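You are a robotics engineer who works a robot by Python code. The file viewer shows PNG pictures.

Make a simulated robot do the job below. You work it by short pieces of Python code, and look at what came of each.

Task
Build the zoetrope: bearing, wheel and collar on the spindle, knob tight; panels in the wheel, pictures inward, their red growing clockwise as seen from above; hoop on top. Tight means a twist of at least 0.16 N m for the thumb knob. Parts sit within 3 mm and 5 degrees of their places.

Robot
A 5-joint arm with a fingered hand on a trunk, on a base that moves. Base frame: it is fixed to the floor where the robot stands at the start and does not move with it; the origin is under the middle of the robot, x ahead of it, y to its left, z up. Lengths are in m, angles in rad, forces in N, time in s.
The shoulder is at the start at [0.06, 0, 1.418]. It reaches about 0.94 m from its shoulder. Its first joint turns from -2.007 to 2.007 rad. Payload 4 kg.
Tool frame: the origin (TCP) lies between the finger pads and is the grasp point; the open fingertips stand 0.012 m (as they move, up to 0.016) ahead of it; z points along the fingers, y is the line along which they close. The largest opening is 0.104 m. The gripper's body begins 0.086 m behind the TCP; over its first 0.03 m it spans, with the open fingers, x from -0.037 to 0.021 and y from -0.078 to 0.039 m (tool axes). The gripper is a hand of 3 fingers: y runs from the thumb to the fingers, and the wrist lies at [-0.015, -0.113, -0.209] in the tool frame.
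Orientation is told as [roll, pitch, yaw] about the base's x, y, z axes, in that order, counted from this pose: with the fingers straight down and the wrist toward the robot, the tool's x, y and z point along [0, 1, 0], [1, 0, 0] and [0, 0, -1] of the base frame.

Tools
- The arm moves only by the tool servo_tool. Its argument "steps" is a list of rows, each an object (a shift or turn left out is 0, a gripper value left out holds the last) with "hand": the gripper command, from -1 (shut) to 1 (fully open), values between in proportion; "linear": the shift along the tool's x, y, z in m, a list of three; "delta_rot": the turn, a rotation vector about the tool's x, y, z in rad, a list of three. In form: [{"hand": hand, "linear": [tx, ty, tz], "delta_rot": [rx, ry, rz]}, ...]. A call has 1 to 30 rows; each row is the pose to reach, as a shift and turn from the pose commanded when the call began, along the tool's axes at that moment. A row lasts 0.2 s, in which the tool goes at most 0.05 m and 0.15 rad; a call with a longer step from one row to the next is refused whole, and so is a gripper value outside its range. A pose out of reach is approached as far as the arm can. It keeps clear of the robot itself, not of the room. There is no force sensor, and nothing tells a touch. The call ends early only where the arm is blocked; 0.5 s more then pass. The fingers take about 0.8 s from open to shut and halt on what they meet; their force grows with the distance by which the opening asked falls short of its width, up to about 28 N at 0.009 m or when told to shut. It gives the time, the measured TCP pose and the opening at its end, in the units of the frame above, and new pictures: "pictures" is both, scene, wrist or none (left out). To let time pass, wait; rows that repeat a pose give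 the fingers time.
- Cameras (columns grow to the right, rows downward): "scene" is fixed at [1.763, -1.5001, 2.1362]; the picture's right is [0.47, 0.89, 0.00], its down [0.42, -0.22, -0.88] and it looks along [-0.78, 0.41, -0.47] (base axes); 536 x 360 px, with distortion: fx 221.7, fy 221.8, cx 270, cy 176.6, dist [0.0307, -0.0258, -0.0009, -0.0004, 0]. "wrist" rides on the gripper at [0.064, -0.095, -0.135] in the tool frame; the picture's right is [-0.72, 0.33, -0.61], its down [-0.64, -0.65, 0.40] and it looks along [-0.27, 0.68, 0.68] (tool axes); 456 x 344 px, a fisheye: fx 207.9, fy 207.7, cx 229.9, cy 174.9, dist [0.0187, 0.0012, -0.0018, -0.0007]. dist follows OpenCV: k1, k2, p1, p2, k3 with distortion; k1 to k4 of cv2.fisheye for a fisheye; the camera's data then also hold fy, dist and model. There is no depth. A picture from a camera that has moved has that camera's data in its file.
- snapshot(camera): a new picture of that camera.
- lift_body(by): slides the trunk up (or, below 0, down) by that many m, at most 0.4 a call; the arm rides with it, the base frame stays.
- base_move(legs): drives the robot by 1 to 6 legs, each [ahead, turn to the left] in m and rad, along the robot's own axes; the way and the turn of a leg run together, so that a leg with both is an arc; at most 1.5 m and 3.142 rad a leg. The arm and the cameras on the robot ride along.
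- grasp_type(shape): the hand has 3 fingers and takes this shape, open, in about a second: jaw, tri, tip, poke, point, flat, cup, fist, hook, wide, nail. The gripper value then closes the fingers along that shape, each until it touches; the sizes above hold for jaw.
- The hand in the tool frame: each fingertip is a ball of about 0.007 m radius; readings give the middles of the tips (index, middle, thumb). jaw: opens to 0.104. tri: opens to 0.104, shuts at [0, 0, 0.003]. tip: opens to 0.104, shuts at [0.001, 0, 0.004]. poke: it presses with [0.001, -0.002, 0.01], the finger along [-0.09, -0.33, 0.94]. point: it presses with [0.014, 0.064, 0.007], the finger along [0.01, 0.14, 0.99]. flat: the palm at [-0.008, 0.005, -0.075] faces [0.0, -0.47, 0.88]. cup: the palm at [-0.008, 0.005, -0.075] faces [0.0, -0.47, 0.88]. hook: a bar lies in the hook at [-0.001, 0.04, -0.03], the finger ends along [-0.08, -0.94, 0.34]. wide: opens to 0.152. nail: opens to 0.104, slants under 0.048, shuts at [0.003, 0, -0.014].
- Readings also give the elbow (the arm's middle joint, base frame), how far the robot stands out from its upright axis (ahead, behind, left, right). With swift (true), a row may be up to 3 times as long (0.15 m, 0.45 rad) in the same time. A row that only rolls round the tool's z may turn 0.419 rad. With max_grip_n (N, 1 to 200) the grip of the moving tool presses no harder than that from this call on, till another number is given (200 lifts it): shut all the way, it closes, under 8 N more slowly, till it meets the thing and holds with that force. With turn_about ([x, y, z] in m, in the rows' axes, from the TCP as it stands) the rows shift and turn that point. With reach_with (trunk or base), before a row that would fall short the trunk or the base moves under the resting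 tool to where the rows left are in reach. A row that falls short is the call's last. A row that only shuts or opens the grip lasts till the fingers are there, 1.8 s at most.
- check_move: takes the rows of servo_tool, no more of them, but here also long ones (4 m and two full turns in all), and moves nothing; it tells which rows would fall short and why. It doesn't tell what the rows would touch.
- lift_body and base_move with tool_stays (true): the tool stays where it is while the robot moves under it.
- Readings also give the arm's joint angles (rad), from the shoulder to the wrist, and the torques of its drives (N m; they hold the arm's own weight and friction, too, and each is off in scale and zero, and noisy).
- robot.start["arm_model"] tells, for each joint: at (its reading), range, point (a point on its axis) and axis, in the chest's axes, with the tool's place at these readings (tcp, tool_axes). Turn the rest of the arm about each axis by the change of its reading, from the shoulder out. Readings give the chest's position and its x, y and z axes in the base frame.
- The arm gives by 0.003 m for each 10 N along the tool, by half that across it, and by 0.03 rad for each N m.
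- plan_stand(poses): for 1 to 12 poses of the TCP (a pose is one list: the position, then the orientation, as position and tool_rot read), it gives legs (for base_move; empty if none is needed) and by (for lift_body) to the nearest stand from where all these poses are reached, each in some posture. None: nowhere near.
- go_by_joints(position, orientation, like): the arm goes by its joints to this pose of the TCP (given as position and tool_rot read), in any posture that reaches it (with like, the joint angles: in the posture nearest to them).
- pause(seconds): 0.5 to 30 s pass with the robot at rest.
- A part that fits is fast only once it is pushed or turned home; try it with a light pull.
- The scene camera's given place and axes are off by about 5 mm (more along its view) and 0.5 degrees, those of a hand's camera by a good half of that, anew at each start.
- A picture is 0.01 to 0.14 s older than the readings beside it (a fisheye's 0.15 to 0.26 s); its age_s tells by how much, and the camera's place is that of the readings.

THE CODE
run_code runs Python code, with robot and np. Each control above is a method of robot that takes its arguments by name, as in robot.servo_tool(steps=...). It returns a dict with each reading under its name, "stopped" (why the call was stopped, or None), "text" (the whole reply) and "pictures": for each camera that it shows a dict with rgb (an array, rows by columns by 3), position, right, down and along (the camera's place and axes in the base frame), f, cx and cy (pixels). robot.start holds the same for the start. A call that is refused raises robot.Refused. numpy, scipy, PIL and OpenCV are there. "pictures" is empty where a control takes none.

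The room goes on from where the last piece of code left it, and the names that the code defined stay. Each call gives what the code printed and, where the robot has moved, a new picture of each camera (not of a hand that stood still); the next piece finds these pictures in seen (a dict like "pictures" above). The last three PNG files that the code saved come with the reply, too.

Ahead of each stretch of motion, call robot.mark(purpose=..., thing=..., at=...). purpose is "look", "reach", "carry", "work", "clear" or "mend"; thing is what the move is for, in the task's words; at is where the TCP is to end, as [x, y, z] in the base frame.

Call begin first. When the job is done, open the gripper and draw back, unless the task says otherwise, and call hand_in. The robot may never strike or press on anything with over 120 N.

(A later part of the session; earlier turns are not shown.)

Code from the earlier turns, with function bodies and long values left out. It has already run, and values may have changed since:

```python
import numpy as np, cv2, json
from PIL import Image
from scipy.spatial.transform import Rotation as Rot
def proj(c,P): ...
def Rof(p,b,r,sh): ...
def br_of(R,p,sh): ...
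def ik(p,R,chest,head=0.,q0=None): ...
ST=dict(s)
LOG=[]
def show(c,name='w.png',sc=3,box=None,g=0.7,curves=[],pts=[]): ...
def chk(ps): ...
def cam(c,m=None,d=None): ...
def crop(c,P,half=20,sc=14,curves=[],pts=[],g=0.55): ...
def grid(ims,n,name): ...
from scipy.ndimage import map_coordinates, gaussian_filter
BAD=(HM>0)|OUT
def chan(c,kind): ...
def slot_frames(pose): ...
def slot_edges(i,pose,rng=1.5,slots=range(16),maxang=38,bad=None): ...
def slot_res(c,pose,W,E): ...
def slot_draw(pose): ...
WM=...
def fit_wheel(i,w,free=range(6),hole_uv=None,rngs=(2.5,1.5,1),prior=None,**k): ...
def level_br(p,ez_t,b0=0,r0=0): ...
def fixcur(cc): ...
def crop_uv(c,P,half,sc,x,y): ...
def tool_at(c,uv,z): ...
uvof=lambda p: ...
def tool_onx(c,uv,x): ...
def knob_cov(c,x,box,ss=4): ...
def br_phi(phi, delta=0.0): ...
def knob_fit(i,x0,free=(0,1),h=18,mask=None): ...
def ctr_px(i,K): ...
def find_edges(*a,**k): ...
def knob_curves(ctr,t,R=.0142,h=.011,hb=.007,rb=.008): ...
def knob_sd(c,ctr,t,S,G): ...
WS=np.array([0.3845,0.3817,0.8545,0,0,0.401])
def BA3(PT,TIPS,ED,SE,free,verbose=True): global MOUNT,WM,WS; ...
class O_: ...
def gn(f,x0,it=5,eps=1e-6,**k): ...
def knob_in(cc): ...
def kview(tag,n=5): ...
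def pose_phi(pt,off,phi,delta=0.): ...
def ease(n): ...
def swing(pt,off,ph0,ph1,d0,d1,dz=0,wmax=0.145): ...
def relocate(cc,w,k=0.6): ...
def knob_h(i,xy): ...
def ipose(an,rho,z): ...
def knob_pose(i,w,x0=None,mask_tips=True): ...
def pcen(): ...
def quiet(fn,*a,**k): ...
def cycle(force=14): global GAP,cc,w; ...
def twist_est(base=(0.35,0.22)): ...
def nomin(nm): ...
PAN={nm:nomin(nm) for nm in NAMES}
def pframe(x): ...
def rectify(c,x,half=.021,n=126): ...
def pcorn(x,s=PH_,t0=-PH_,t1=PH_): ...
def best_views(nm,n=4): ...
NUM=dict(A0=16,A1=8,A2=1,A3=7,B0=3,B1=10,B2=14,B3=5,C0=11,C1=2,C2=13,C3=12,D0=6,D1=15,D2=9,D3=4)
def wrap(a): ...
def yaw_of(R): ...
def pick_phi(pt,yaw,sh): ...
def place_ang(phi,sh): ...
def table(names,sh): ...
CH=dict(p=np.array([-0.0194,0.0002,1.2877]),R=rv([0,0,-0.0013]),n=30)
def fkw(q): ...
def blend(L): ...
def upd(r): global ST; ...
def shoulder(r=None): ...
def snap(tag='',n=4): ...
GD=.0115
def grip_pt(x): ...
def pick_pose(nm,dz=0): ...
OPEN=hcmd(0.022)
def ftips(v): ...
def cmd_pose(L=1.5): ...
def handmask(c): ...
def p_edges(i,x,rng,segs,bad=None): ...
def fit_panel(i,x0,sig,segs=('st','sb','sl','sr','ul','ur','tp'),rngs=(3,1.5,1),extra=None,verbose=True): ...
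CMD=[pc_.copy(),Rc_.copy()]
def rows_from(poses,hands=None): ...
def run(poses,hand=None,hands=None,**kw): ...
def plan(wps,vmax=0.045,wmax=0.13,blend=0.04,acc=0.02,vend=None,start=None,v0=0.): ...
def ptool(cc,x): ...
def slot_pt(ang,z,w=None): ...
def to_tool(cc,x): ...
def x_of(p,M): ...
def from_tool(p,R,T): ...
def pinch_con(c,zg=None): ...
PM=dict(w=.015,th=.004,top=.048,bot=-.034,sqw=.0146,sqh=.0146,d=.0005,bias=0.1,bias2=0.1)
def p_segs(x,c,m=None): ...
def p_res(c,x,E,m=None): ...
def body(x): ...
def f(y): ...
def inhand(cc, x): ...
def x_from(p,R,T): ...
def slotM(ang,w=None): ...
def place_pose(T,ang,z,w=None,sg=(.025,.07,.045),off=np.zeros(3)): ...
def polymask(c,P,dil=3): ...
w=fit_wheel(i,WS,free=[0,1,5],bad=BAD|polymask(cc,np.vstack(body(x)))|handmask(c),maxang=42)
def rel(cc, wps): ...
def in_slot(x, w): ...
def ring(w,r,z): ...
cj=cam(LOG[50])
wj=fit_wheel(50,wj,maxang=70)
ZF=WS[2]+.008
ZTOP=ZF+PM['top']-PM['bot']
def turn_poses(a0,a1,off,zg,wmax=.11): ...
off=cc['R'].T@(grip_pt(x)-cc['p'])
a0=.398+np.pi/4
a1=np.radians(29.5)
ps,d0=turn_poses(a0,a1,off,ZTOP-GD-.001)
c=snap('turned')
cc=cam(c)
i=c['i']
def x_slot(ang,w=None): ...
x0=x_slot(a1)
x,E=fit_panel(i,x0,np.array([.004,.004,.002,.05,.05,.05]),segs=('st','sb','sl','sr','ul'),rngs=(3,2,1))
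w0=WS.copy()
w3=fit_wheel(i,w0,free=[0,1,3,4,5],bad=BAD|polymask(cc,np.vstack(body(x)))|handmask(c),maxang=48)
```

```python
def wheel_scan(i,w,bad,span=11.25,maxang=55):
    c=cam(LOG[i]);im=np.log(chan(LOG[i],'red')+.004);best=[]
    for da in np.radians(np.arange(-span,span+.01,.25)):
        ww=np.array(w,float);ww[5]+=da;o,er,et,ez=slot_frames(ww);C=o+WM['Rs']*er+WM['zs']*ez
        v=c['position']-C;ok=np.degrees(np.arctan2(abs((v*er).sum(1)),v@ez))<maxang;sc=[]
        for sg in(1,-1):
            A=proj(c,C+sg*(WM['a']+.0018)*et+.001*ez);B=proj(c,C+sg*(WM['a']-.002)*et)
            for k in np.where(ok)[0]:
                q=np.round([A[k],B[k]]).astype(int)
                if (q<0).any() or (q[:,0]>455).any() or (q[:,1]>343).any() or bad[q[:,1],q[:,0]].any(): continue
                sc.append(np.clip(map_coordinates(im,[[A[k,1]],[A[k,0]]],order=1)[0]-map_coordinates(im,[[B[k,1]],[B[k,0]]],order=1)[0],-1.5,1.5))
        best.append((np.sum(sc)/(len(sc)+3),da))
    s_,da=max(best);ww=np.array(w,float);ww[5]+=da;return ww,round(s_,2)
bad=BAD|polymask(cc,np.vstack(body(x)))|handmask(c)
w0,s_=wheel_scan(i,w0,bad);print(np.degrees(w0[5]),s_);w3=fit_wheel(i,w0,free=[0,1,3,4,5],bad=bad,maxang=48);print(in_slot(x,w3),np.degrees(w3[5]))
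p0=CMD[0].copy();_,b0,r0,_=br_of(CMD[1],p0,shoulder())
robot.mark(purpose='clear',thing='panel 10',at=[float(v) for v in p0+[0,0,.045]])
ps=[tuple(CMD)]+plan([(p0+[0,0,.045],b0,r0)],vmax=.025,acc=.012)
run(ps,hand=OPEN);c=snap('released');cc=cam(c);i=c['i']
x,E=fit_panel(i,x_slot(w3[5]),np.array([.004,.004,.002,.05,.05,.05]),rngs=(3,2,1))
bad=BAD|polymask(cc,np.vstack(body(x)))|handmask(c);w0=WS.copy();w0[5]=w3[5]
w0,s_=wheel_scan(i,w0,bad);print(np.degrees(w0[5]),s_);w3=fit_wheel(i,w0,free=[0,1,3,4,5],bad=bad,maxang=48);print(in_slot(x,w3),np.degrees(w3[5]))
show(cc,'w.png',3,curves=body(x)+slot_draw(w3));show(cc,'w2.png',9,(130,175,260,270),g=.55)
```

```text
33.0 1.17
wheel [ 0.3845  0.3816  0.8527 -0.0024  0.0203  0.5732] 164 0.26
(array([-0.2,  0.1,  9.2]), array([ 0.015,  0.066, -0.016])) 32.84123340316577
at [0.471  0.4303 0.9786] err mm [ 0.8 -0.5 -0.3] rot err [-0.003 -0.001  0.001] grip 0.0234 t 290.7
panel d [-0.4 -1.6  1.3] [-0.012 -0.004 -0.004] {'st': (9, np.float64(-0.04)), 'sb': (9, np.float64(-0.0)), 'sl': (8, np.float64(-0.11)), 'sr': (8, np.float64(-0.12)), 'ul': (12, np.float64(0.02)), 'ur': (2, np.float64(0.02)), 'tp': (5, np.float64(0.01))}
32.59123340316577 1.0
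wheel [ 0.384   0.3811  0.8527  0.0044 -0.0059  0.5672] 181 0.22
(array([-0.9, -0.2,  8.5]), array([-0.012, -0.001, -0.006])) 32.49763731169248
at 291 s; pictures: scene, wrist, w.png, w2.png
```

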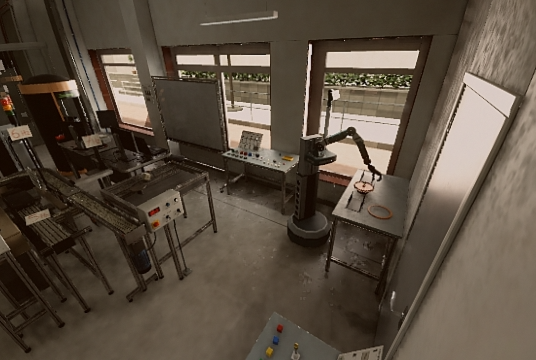

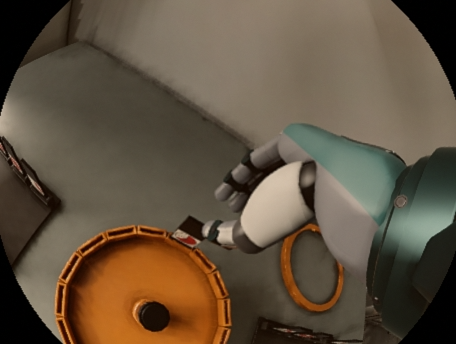

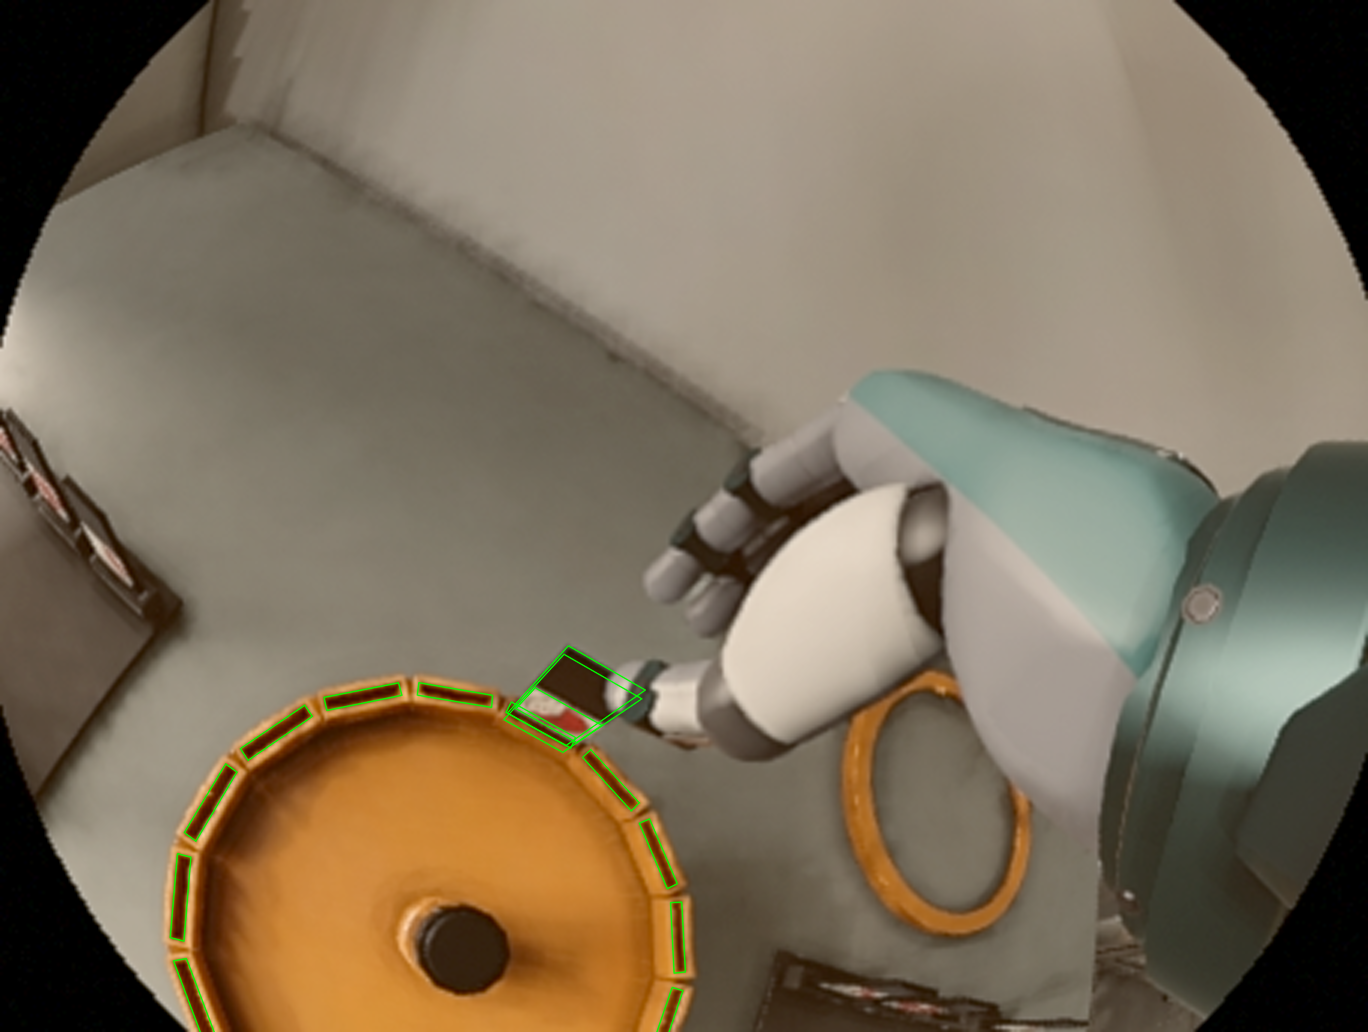

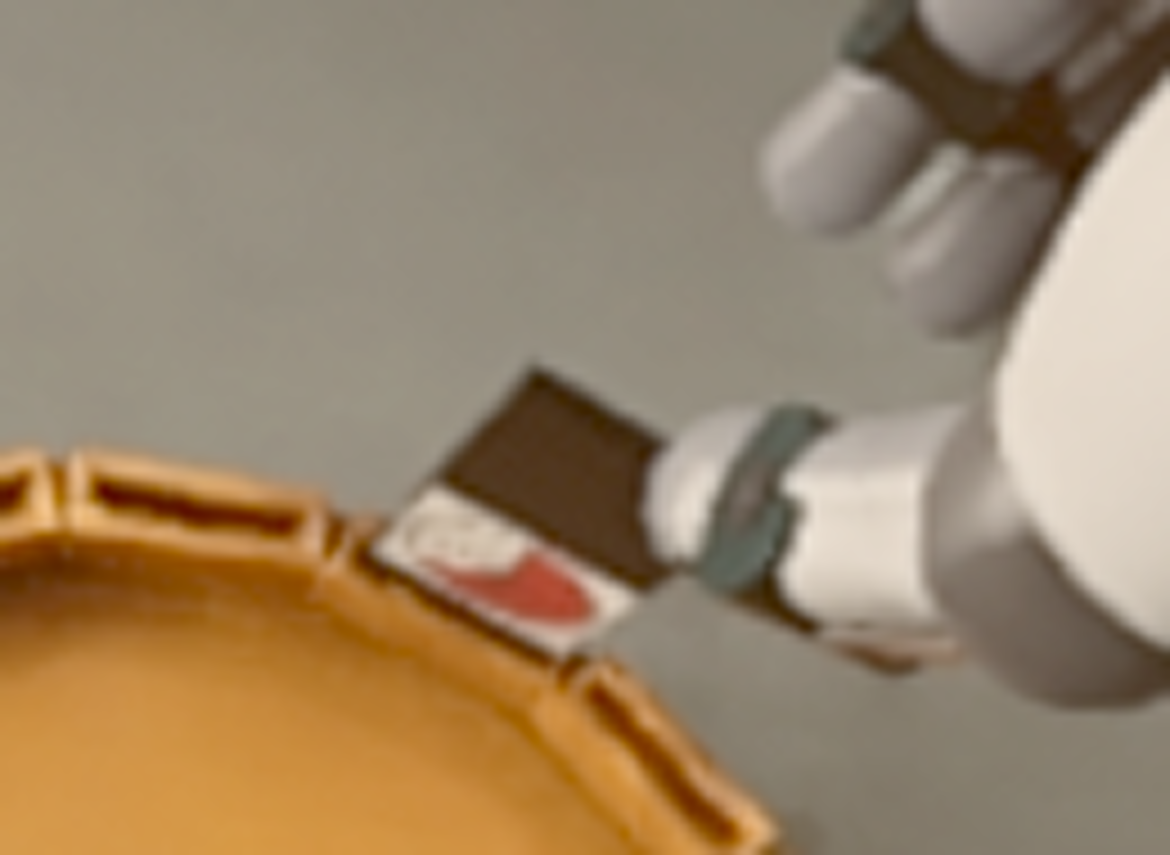

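```python
GOFF=np.array([-.001,-.0011,.0035]);TOP=PM['top']
WANG=w3[5]+9*np.pi/8;PLACED={10:'B1'}
def sang(k,W=None): return wrap((WANG if W is None else W)-(k-1)*np.pi/8)
def wpose(W=None): w=WS.copy();w[5]=WANG if W is None else W;return w
def pick_path(nm,pre=[],dp=np.zeros(3)):
    g,b_,r_=pick_pose(nm);g=g+dp
    wps=pre+[(g+[0,0,.075],b_,r_),(g+[0,0,.022],b_,r_),(g,b_,r_)]
    return g,plan(wps,vmax=.048,wmax=.14,acc=.018,blend=[.02]*len(pre)+[.06,.005],vend=.005)
def at_panel(nm):
    global c,cc,i,x
    c=snap('at '+nm);cc=cam(c);i=c['i']
    x,E=fit_panel(i,PAN[nm],np.array([.003,.003,.0007,.02,.012,.012]),rngs=(4,2,1));print('in tool',ptool(cc,x))
    a=cv2.resize(rectify(cc,x),None,fx=4,fy=4,interpolation=cv2.INTER_CUBIC);b=crop(cc,x[:3]+[0,0,.012],42,6,curves=body(x))
    grid([a,b],2,'w.png')
g,ps=pick_path('A1');print(np.round([p for p,R in ps],3),chk(ps))
robot.mark(purpose='reach',thing='panel 8',at=[float(v) for v in g])
run(ps,hand=OPEN);at_panel('A1')
```

```text
[[0.471 0.418 0.978]
 [0.473 0.387 0.976]
 [0.475 0.34  0.974]
 [0.478 0.293 0.971]
 [0.48  0.247 0.969]
 [0.483 0.2   0.966]
 [0.485 0.153 0.963]
 [0.488 0.107 0.96 ]
 [0.49  0.066 0.94 ]
 [0.49  0.065 0.907]
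 [0.49  0.065 0.888]
 [0.49  0.065 0.883]] True
at [0.4906 0.0642 0.8835] err mm [ 0.2 -0.4  0.3] rot err [ 0.001  0.001 -0.002] grip 0.0234 t 293.5
panel d [-2.2  0.5  0.3] [0.014 0.003 0.046] {'st': (7, np.float64(0.05)), 'sb': (9, np.float64(-0.01)), 'sl': (6, np.float64(-0.2)), 'sr': (6, np.float64(-0.02)), 'ul': (5, np.float64(0.32)), 'tp': (2, np.float64(-0.15))}
in tool (array([-0.5, -2.9,  3.5]), array([-0.005,  0.357, -0.011]))
at 294 s; pictures: scene, wrist, w.png
```

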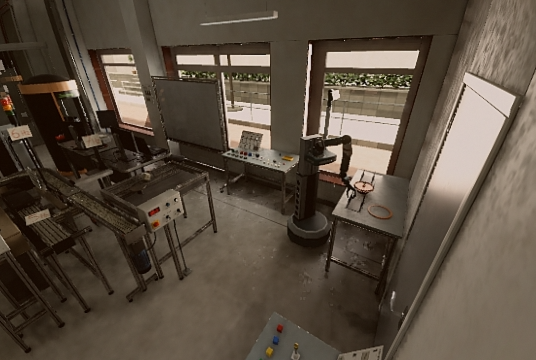

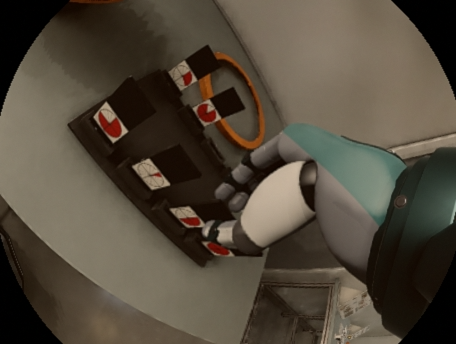

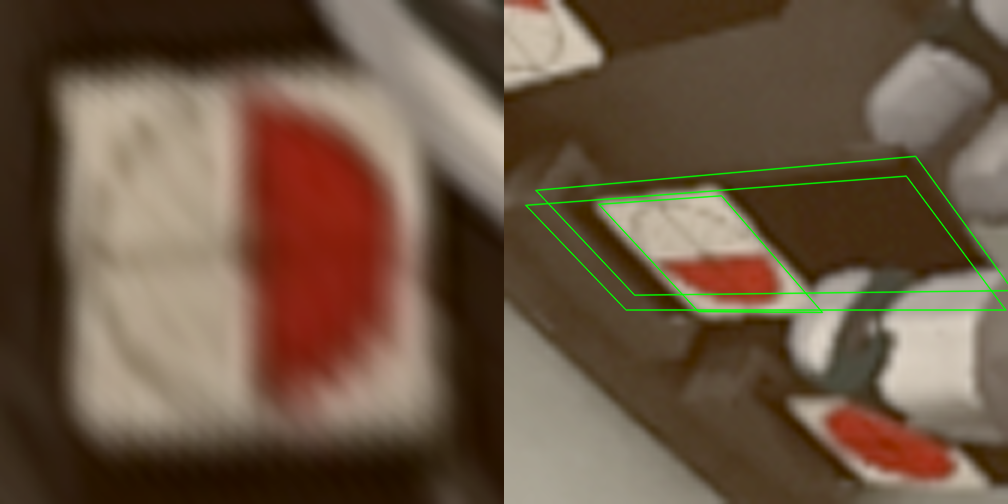

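```python
SQ=('st','sb','sl','sr')
def red_frac(c,x):
    M=pframe(x);an=np.radians(np.arange(1,360,2.));im=c.get('f32',c['rgb']).astype(float);red=(im[...,0]-im[...,1])/(im[...,0]+1);lum=np.log(im[...,1]+5);out=[]
    for ch in (red,-lum):
        v=0
        for r in(.006,.0075,.009):
            u=proj(c,x[:3]+r*np.sin(an)[:,None]*M[:,0]+r*np.cos(an)[:,None]*M[:,2]);v=v+map_coordinates(ch,[u[:,1],u[:,0]],order=1)
        lo,hi=np.percentile(v,[4,96]);out.append(round(float((v>(lo+hi)/2).mean()*16),1))
    return out
ims=[]
for nm in ['A3','A2','A1','B3','B2']:
    x_,E=fit_panel(i,PAN[nm],np.array([.003,.003,.0007,.02,.012,.012]),segs=SQ,rngs=(4,2,1));print(nm,red_frac(cc,x_),ptool(cc,x_) if nm=='A1' else '')
    ims.append(cv2.resize(rectify(cc,x_),None,fx=3,fy=3,interpolation=cv2.INTER_CUBIC))
grid(ims,5,'w.png')
```

```text
panel d [-1.5 -0.4  0. ] [ 0.003 -0.003  0.002] {'st': (9, np.float64(-0.01)), 'sb': (9, np.float64(-0.01)), 'sl': (8, np.float64(-0.01)), 'sr': (8, np.float64(-0.01))}
A3 [11.8, 11.7] 
panel d [-1.7  0.2 -0.1] [-0.002  0.004  0.   ] {'st': (9, np.float64(0.01)), 'sb': (9, np.float64(0.02)), 'sl': (8, np.float64(-0.0)), 'sr': (8, np.float64(-0.01))}
A2 [1.2, 1.2] 
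panel d [-2.   0.7 -0.1] [-0.001  0.002  0.   ] {'st': (8, np.float64(0.01)), 'sb': (9, np.float64(0.02)), 'sl': (8, np.float64(-0.03)), 'sr': (6, np.float64(0.01))}
A1 [7.7, 7.6] (array([ 1.2, -2.6,  3.4]), array([-0.002,  0.311,  0.004]))
panel d [-2.1 -0.4 -0.5] [ 0.003  0.005 -0.003] {'st': (9, np.float64(0.05)), 'sb': (9, np.float64(0.03)), 'sl': (8, np.float64(0.04)), 'sr': (8, np.float64(0.04))}
B3 [4.8, 4.6] 
panel d [-3.1 -0.3 -0.2] [-0.002 -0.001  0.002] {'st': (9, np.float64(-0.01)), 'sb': (9, np.float64(-0.01)), 'sl': (8, np.float64(0.01)), 'sr': (8, np.float64(-0.0))}
B2 [13.8, 13.6]
at 294 s; pictures: w.png
```

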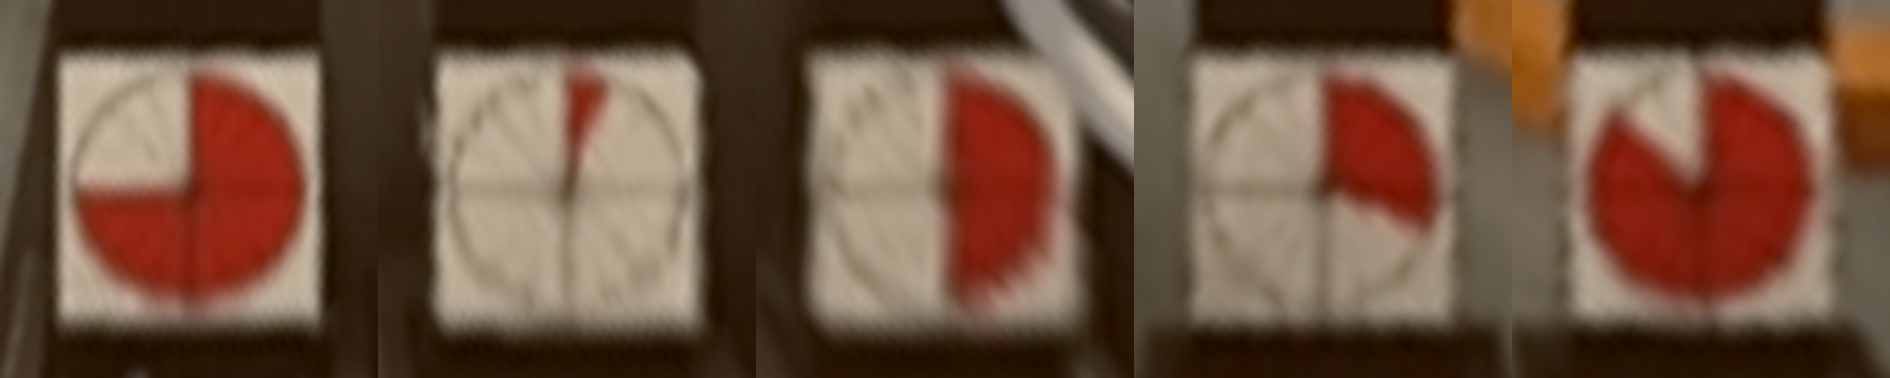

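```python
NUM['A3']=12;NUM['C3']=7
def at_panel(nm):
    global c,cc,i,x
    c=snap('at '+nm);cc=cam(c);i=c['i']
    x,E=fit_panel(i,PAN[nm],np.array([.003,.003,.0007,.02,.012,.012]),segs=SQ,rngs=(4,2,1));print('in tool',ptool(cc,x),'red',red_frac(cc,x),'expected',NUM[nm])
    a=cv2.resize(rectify(cc,x),None,fx=4,fy=4,interpolation=cv2.INTER_CUBIC);b=crop(cc,x[:3]+[0,0,.012],42,6,curves=body(x))
    grid([a,b],2,'w.png')
def close_on(x):
    d=grip_pt(x)-(cc['p']+cc['R']@GOFF);d[2]=0
    if np.linalg.norm(d)>.0012:
        _,b0,r0,_=br_of(CMD[1],CMD[0],shoulder());p=CMD[0]+d;R=Rof(p,b0,r0,shoulder());ps=[(p,R),(p,R)]
    else: ps=[tuple(CMD)]
    run(ps,hand=-1,max_grip_n=8)
def T_nom(x,phi=None):
    # in-hand pose to expect: the panel as it stood, gripped at GOFF
    x=x.copy();R=CMD[1];p=grip_pt(x)-R@GOFF;return inhand({'p':p,'R':R},x)
def carry(k,T,zh=.887):
    p0=CMD[0].copy();_,b0,r0,_=br_of(CMD[1],p0,shoulder());g,b_,r_,e=place_pose(T,sang(k),zh);print('slot',round(np.degrees(sang(k)),1),'misfit lean,side,yaw',np.round(np.degrees(e),1))
    zc=g[2]+(.965-zh)
    ps=plan([(np.r_[p0[:2],zc],b0,r0),(np.r_[g[:2],zc],b_,r_),(g,b_,r_)],vmax=.048,wmax=.14,acc=.016,blend=[.05,.03],vend=.006)
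    return g,ps
def clearance(ps,T,skip=None):
    # least gap between the carried panel and the standing ones (mm)
    obst=[PAN[n] for n in PAN if n not in PLACED.values() and n!=skip]+[x_slot(sang(k)) for k in PLACED]
    Q=np.array([[a,0,h] for a in(-.015,0,.015) for h in(0,.02,.04,.06)]);best=1
    P=[CMD]+ps
    for (pa,Ra),(pb,Rb) in zip(P,P[1:]):
        for t in(.25,.5,.75,1):
            W_=(1-t)*(pa+(T[0]+Q@T[1].T)@Ra.T)+t*(pb+(T[0]+Q@T[1].T)@Rb.T)
            for o in obst:
                q=(W_-o[:3])@pframe(o)-[0,.002,.007];best=min(best,np.linalg.norm(np.clip(abs(q)-[.0147,.002,.0412],0,None),axis=1).min()-.002)
    return round(best*1e3,1)
x,E=fit_panel(i,PAN['A1'],np.array([.003,.003,.0007,.02,.012,.012]),segs=SQ,rngs=(4,2,1))
close_on(x);T=T_nom(x);print(T[0],ST['fingertips'])
g,ps=carry(8,T);print(np.round([p for p,R in ps],3),chk(ps),clearance(ps,T,'A1'))
a=[turn_poses]
for an in (-14,): 
    pt=slot_pt(np.radians(an),.931);ph=pick_phi(pt,np.radians(an),shoulder());print(np.degrees(ph),br_phi(ph),ik(*pose_phi(pt,GOFF,ph),CH['p']))
```

```text
panel d [-2.   0.7 -0.1] [-0.001  0.002  0.   ] {'st': (8, np.float64(0.01)), 'sb': (9, np.float64(0.02)), 'sl': (8, np.float64(-0.03)), 'sr': (6, np.float64(0.01))}
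at [0.4881 0.066  0.8829] err mm [ 0.2  0.2 -0.4] rot err [ 0.003  0.    -0.004] grip 0.0047 t 294.4
[ 0.0208 -0.0007  0.071 ] [[0.0066, 0.0078, 0.0039], [-0.0105, 0.0076, 0.0044], [0.0006, -0.0131, 0.0027]]
slot 77.5 misfit lean,side,yaw [-0.1 -1.8 -0.6]
[[0.488 0.066 0.895]
 [0.488 0.066 0.921]
 [0.488 0.066 0.962]
 [0.488 0.068 1.007]
 [0.481 0.098 1.037]
 [0.472 0.142 1.039]
 [0.463 0.186 1.039]
 [0.454 0.23  1.039]
 [0.445 0.274 1.039]
 [0.435 0.318 1.039]
 [0.426 0.362 1.039]
 [0.417 0.407 1.039]
 [0.408 0.451 1.039]
 [0.402 0.478 1.014]
 [0.402 0.478 0.984]
 [0.402 0.478 0.966]
 [0.402 0.478 0.961]] True 22.1
-61.39867177063458 (np.float64(-0.5327171634418651), 1.2537255301700552, np.float64(-0.8615014801460847)) (array([-0.6126,  1.1976,  0.    ,  2.0074,  0.    , -1.242 ,  1.2536]), np.float64(1.732496048869161e-05))
at 294 s; pictures: scene, wrist
```

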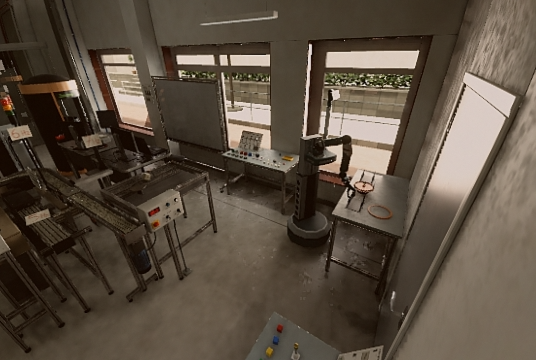

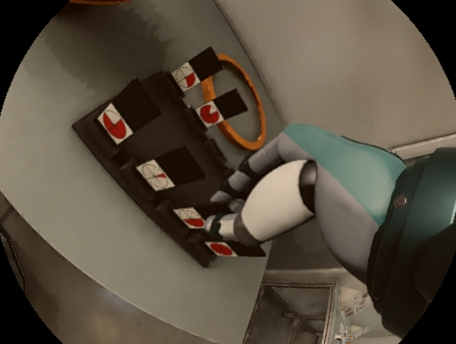

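```python
c=snap('grip A1');cc=cam(c);i=c['i'];print(ST['grip_width'],ST['fingertips'],ST['clock'])
xg,E=fit_panel(i,x,np.array([.002,.002,.0005,.04,.03,.02]),segs=SQ);print(ptool(cc,xg));show(cc,'w.png',9,(130,165,260,260),g=.55)
```

```text
0.0047 [[0.0066, 0.0078, 0.0039], [-0.0105, 0.0076, 0.0044], [0.0006, -0.0131, 0.0027]] 294.4
panel d [ 1.  -0.4  0.1] [-0.009  0.016  0.002] {'st': (5, np.float64(-0.01)), 'sb': (9, np.float64(0.01)), 'sl': (8, np.float64(-0.0)), 'sr': (6, np.float64(-0.0))}
(array([-2.6, -1.5,  3.7]), array([-0.015,  0.311,  0.016]))
at 294 s; pictures: w.png
```

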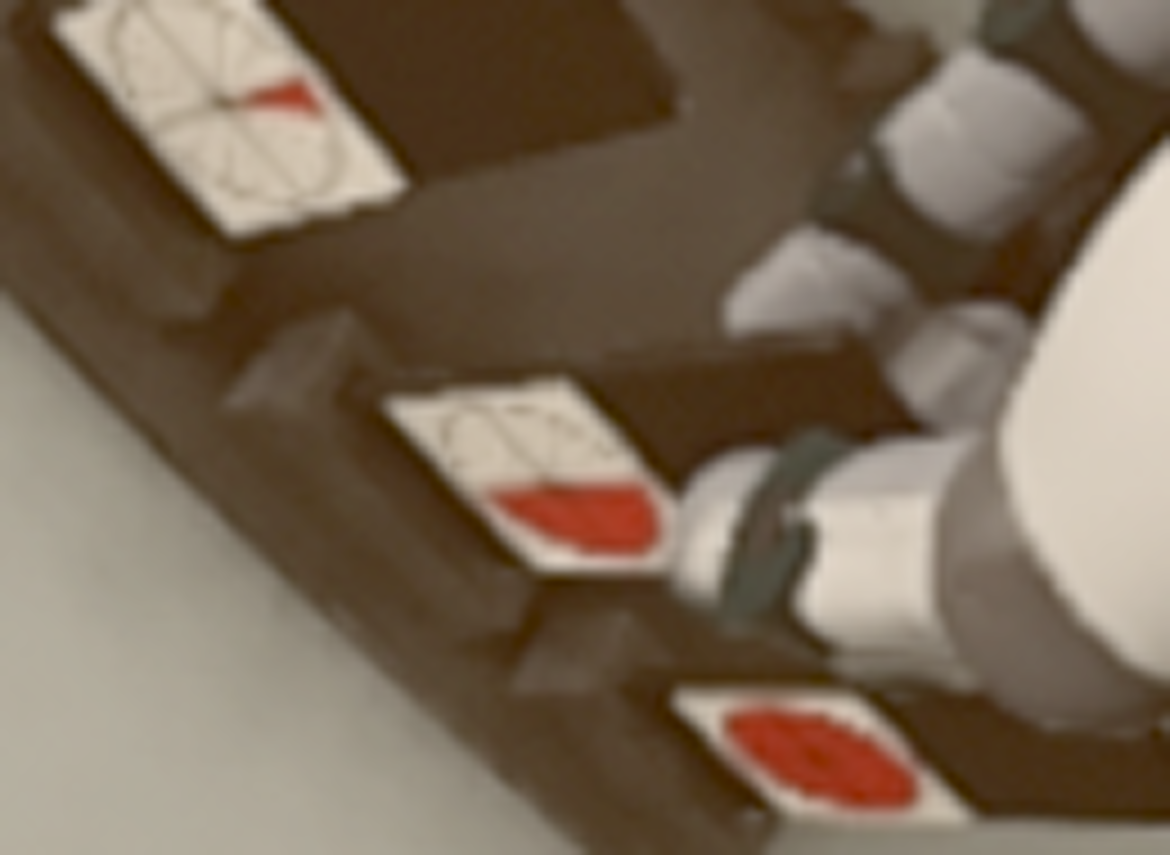

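```python
run([tuple(CMD)],hand=-1,max_grip_n=8)
c=snap('grip A1');cc=cam(c);i=c['i'];print(ST['grip_width'],ST['fingertips'],ST['clock'])
xg,E=fit_panel(i,x,np.array([.002,.002,.0005,.04,.03,.02]),segs=SQ);print(ptool(cc,xg));show(cc,'w.png',9,(130,165,260,260),g=.55)
```

```text
at [0.4891 0.0666 0.8827] err mm [ 1.1  0.9 -0.5] rot err [ 0.004  0.    -0.005] grip 0.0003 t 295.1
0.0003 [[0.0048, 0.0028, 0.0034], [-0.0104, 0.004, 0.0024], [0.0003, -0.0108, 0.0028]] 295.1
panel d [ 0.1 -0.6 -0. ] [ 0.002  0.041 -0.007] {'st': (6, np.float64(0.02)), 'sb': (9, np.float64(0.06)), 'sl': (7, np.float64(0.02)), 'sr': (8, np.float64(0.01))}
(array([-2. , -4.3,  3.5]), array([-0.041,  0.301,  0.009]))
at 295 s; pictures: scene, wrist, w.png
```

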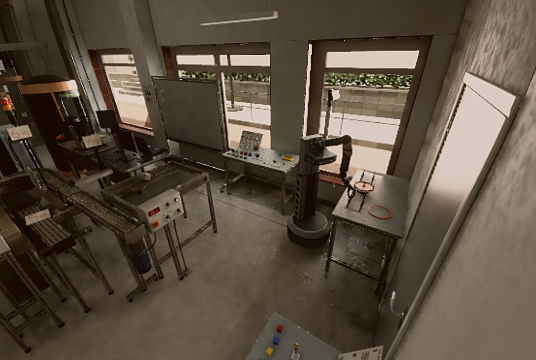

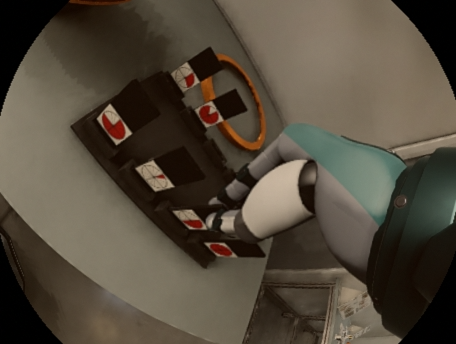

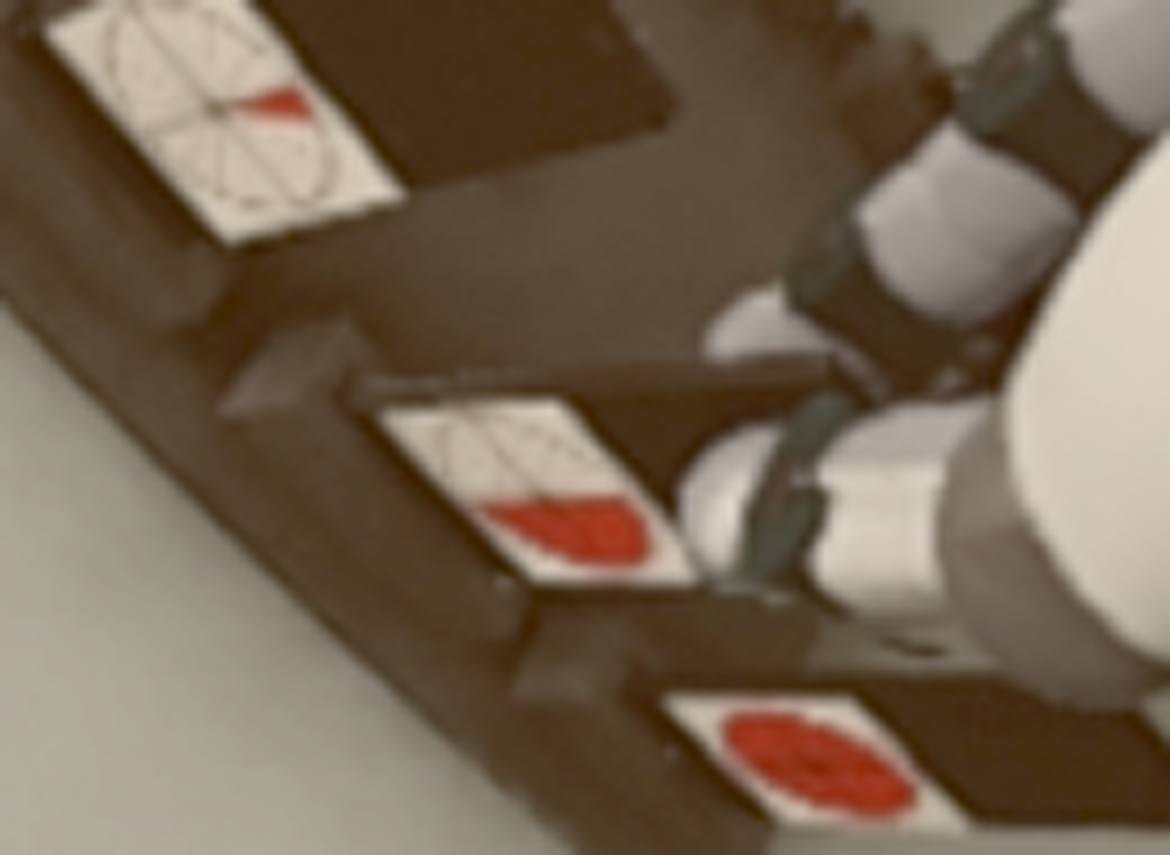

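```python
SEG_H=('st','sb','sl','sr','lr','bt')
def ring_bad(c,W,extra=None):
    cc=cam(c);bad=BAD|handmask(c)
    for k in PLACED: bad=bad|polymask(cc,np.vstack(body(x_slot(sang(k,W)))),3)
    if extra is not None: bad=bad|polymask(cc,np.vstack(body(extra)))
    return bad
def see_wheel(c,W,extra=None,free=[0,1,5],span=11.25):
    w0,s_=wheel_scan(c['i'],wpose(W),ring_bad(c,W,extra),span)
    w=quiet(fit_wheel,c['i'],w0,free=free,bad=ring_bad(c,w0[5],extra),maxang=45);E=slot_edges(c['i'],w,1,bad=ring_bad(c,w[5],extra),maxang=45)
    print('wheel',np.round(w[:5],4),'W',round(np.degrees(w[5])%360,1),'change',round(np.degrees(w[5]-W),1),'score',s_,len(E),round(slot_res(cam(c),w,WM,E).std(),2));return w
def see_held(c,T):
    cc=cam(c);x0=x_from(cc['p'],cc['R'],T);i=c['i'];g0=cc['p']+cc['R']@GOFF
    con=lambda x:(cc['R'].T@(grip_pt(x)-g0))/[.0015,.0007,.0008]
    best=None
    for dl,ds in((0,0),(-.05,0),(.05,0),(0,.06),(0,-.06),(-.05,.06)):
        xs=x0+[0,0,0,0,dl,ds];xs[:3]+=grip_pt(x0)-grip_pt(xs)
        try: x,E=fit_panel(i,xs,np.array([.01,.01,.01,.03,.15,.15]),segs=SEG_H,rngs=(3,1.5,1),extra=con,verbose=False)
        except Exception as e: continue
        rs=p_res(cc,x,E);sc=sum(np.exp(-(v/.3)**2/2).sum() for v in rs.values())-(con(x)**2).sum()/2
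        if best is None or sc>best[0]: best=(sc,x,rs)
    sc,x,rs=best;print('held',ptool(cc,x),'score',round(sc,1),{k:(len(v),round(float(v.mean()),2)) for k,v in rs.items()});return x
def at_hover(k):
    global c,cc,i,x,w,T,WANG
    c=snap('hover %d'%k);cc=cam(c);i=c['i'];x=see_held(c,T);T=inhand(cc,x);w=see_wheel(c,WANG,x);WANG=w[5]
    print('over slot',in_slot(x,w),'red',red_frac(cc,x),'for',k)
    show(cc,'w.png',3,curves=body(x)+slot_draw(w));show(cc,'w2.png',8,(120,165,260,270),g=.55,curves=body(x)[:1])
g,ps=carry(8,T)
robot.mark(purpose='carry',thing='panel 8',at=[float(v) for v in g-[0,0,.027]])
run(ps);at_hover(8)
```

```text
slot 77.5 misfit lean,side,yaw [-0.1 -1.8 -0.6]
at [0.4032 0.4786 0.9608] err mm [ 1.3  0.5 -0. ] rot err [ 0.001  0.    -0.003] grip 0.0003 t 299.0
held (array([-2.6, -3.8,  4.7]), array([ 0.032,  0.35 , -0.074])) score 15.0 {'st': (8, 0.06), 'sb': (9, 0.15), 'sl': (7, 0.1), 'lr': (5, 0.05), 'bt': (2, -0.14)}
wheel [0.3834 0.3818 0.8527 0.0022 0.0025] W 235.0 change 0.0 score 1.05 126 0.19
over slot (array([-1.3, -4.9, 33.4]), array([-0.048,  0.007,  0.062])) red [8.0, 8.0] for 8
at 299 s; pictures: scene, wrist, w.png, w2.png
```

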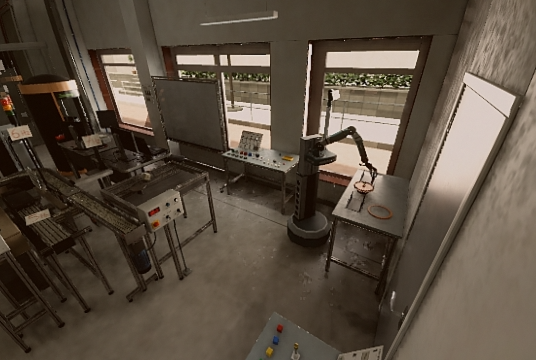

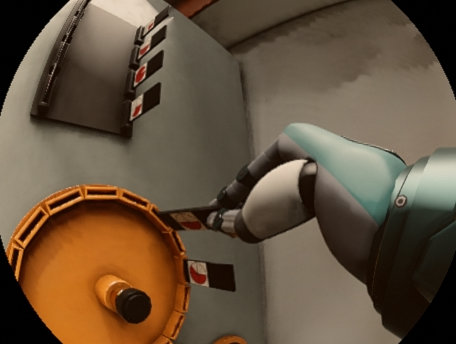

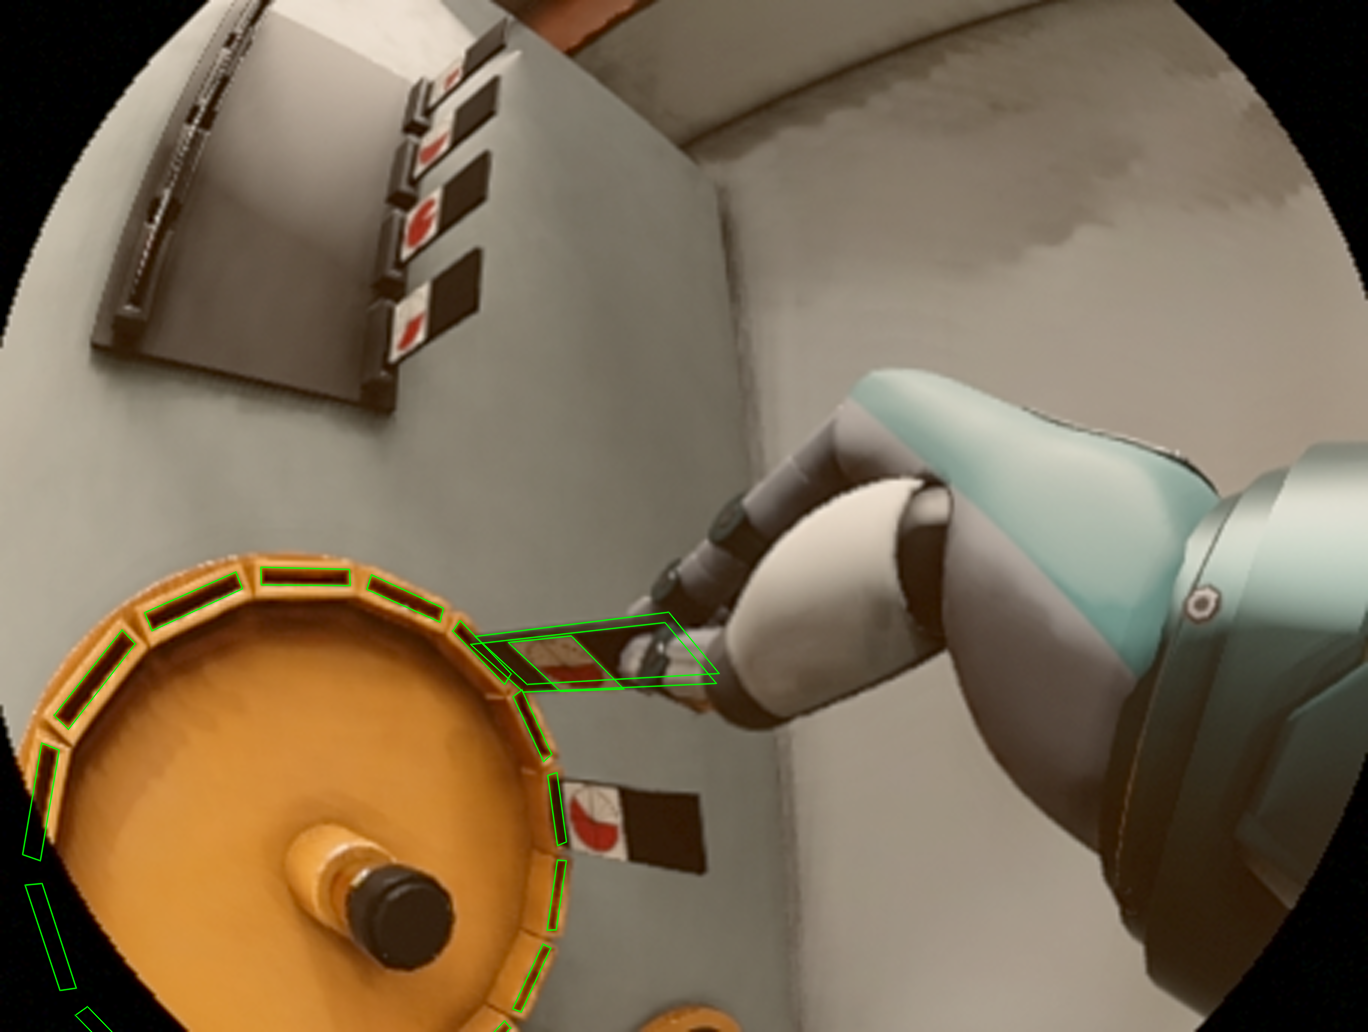

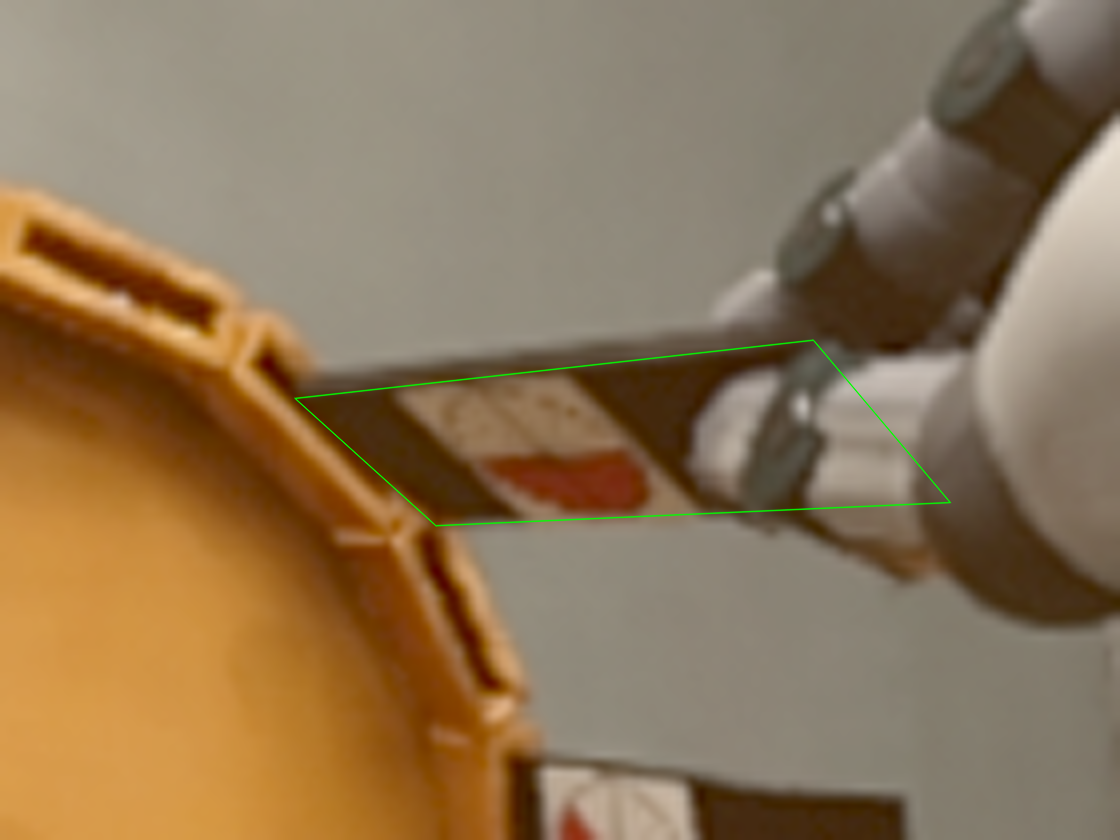

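```python
print(ST['fingertips'],ST['grip_width'])
def see_held(c,T,segs=SEG_H):
    cc=cam(c);x0=x_from(cc['p'],cc['R'],T);i=c['i'];tp=c['tips'];g0=GOFF.copy();g0[1]=(tp[2,1]+.6*tp[0,1]+.4*tp[1,1])/2;g0=cc['p']+cc['R']@g0
    con=lambda x:(cc['R'].T@(grip_pt(x)-g0))/[.002,.001,.001]
    best=None
    for dl,ds in((0,0),(-.05,0),(.05,0),(0,.06),(0,-.06),(-.05,.06)):
        xs=x0+[0,0,0,0,dl,ds];xs[:3]+=g0-grip_pt(xs)
        try: x,E=fit_panel(i,xs,np.array([.01,.01,.01,.08,.15,.15]),segs=segs,rngs=(3,1.5,1),extra=con,verbose=False)
        except Exception as e: continue
        rs=p_res(cc,x,E);sc=sum(np.exp(-(v/.3)**2/2).sum() for v in rs.values())-(con(x)**2).sum()/2
        if best is None or sc>best[0]: best=(sc,x,rs)
    sc,x,rs=best;print('held',ptool(cc,x),'score',round(sc,1),{k:(len(v),round(float(v.mean()),2)) for k,v in rs.items()});return x
x=see_held(c,T);print(in_slot(x,w))
x2=see_held(c,T,('st','sb','sl','lr','ul','ll'));print(in_slot(x2,w))
show(cc,'w.png',14,(148,195,235,245),g=.55,curves=body(x));show(cc,'w2.png',14,(148,195,235,245),g=.55)
```

```text
[[0.0052, 0.0003, 0.0039], [-0.0104, 0.004, 0.0024], [-0.0009, -0.01, 0.003]] 0.0003
held (array([-2.5, -4.4,  3.8]), array([ 0.028,  0.352, -0.075])) score 23.6 {'st': (8, 0.04), 'sb': (9, 0.17), 'sl': (7, 0.06), 'lr': (5, 0.03), 'bt': (2, -0.17)}
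(array([-0.7, -5.2, 34.1]), array([-0.044,  0.008,  0.064]))
held (array([-2.4, -4.6,  3.8]), array([ 0.02 ,  0.346, -0.07 ])) score 31.8 {'st': (9, -0.0), 'sb': (9, 0.03), 'sl': (7, 0.07), 'lr': (5, 0.01), 'ul': (4, 0.0), 'll': (5, -0.03)}
(array([-1.1, -4.8, 34.1]), array([-0.036,  0.002,  0.06 ]))
at 299 s; pictures: w.png, w2.png
```

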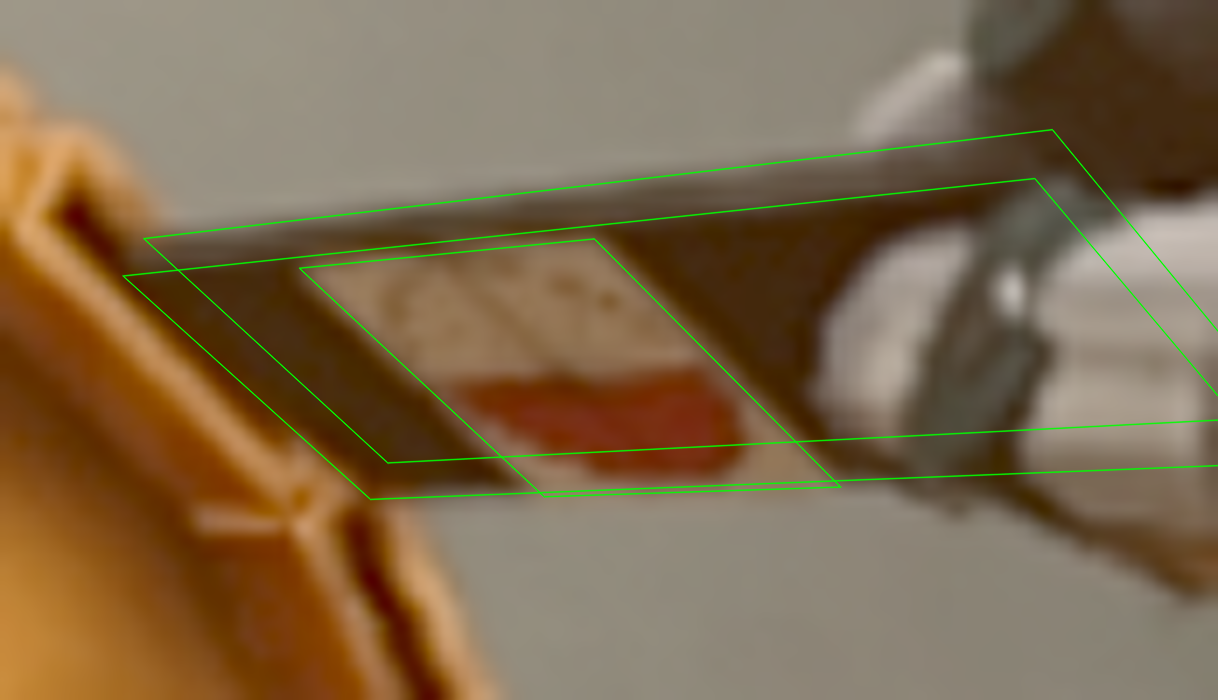

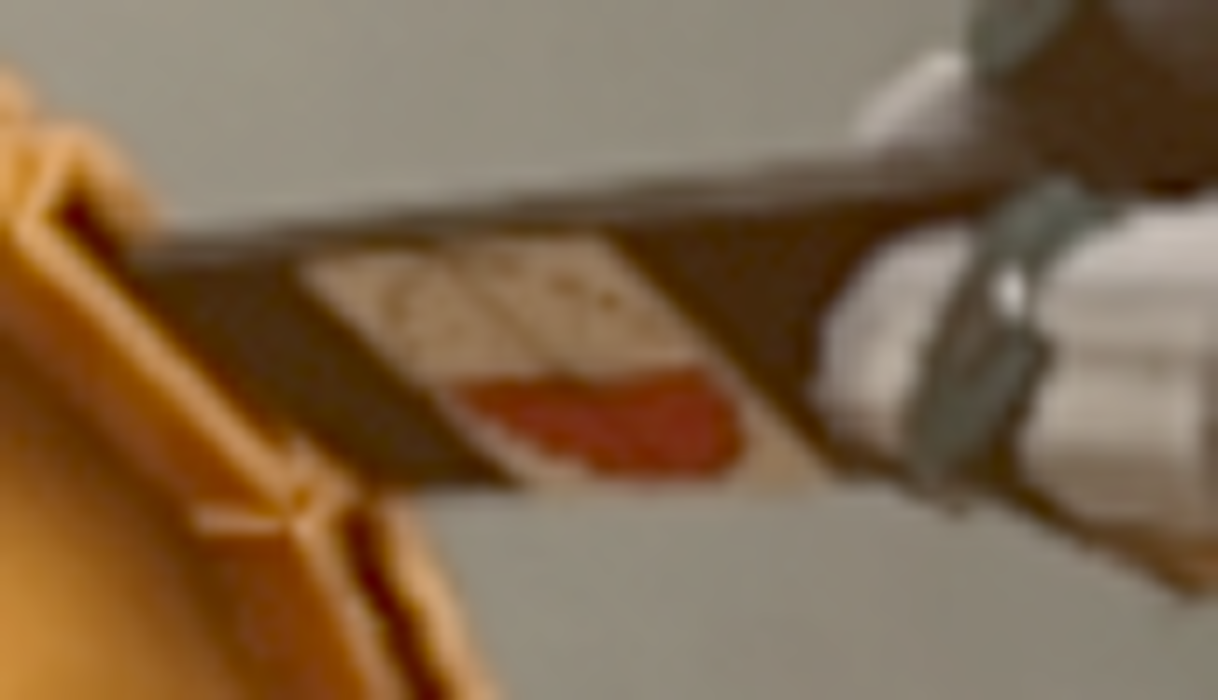

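```python
SEG_H=('st','sb','sl','sr','lr','bt','ul','ll')
x=see_held(c,T,SEG_H);T=inhand(cc,x)
def insert(k,zend=ZF-.0025):
    global c,cc,i,x,w,WANG,T
    g,b_,r_,e=place_pose(T,sang(k),.8825,w);print('shift',np.round((g-cc['p'])*1e3,1),'misfit',np.round(np.degrees(e),1))
    ps=plan(rel(cc,[(g,b_,r_),(g+[0,0,zend-.8825],b_,r_)]),vmax=.008,wmax=.06,acc=.006,blend=.003,vend=.004)
    run(ps);c=snap('in %d'%k);cc=cam(c);i=c['i'];c['tq']=ST['joint torques']
    x=see_held(c,T,('st','sb','sl','sr','ul'));T=inhand(cc,x);w=see_wheel(c,WANG,x,free=[0,1,3,4,5],span=5);WANG=w[5]
    print('in slot',in_slot(x,w),ST['joint torques'],ST['fingertips'])
    show(cc,'w2.png',8,(120,165,260,270),g=.55)
insert(8)
```

```text
held (array([-2.6, -4.4,  3.8]), array([ 0.028,  0.354, -0.073])) score 32.5 {'st': (8, 0.03), 'sb': (9, 0.16), 'sl': (7, 0.05), 'lr': (5, 0.02), 'bt': (2, -0.21), 'ul': (4, 0.0), 'll': (5, -0.02)}
shift [ 1.9  1.7 -4.2] misfit [0.1 2.1 0.7]
at [0.4045 0.4805 0.9333] err mm [0.7 0.7 1. ] rot err [ 0.001 -0.001  0.   ] grip 0.0003 t 300.5
held (array([-2.1, -4.1,  4. ]), array([ 0.054,  0.312, -0.037])) score 25.7 {'st': (9, 0.01), 'sb': (9, 0.02), 'sl': (8, 0.02), 'ul': (4, -0.0)}
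wheel [ 0.3843  0.3812  0.8527 -0.0321  0.0253] W 234.5 change -0.6 score 0.86 100 0.18
in slot (array([-0.7, -0.8,  9.9]), array([ 0.02 , -0.022, -0.016])) [0.62, -18.63, 0.23, -3.3, 0.01, -0.12, 0.23] [[0.006, 0.0024, 0.0043], [-0.0104, 0.004, 0.0024], [0.0015, -0.0089, 0.0024]]
at 300 s; pictures: scene, wrist, w2.png
```

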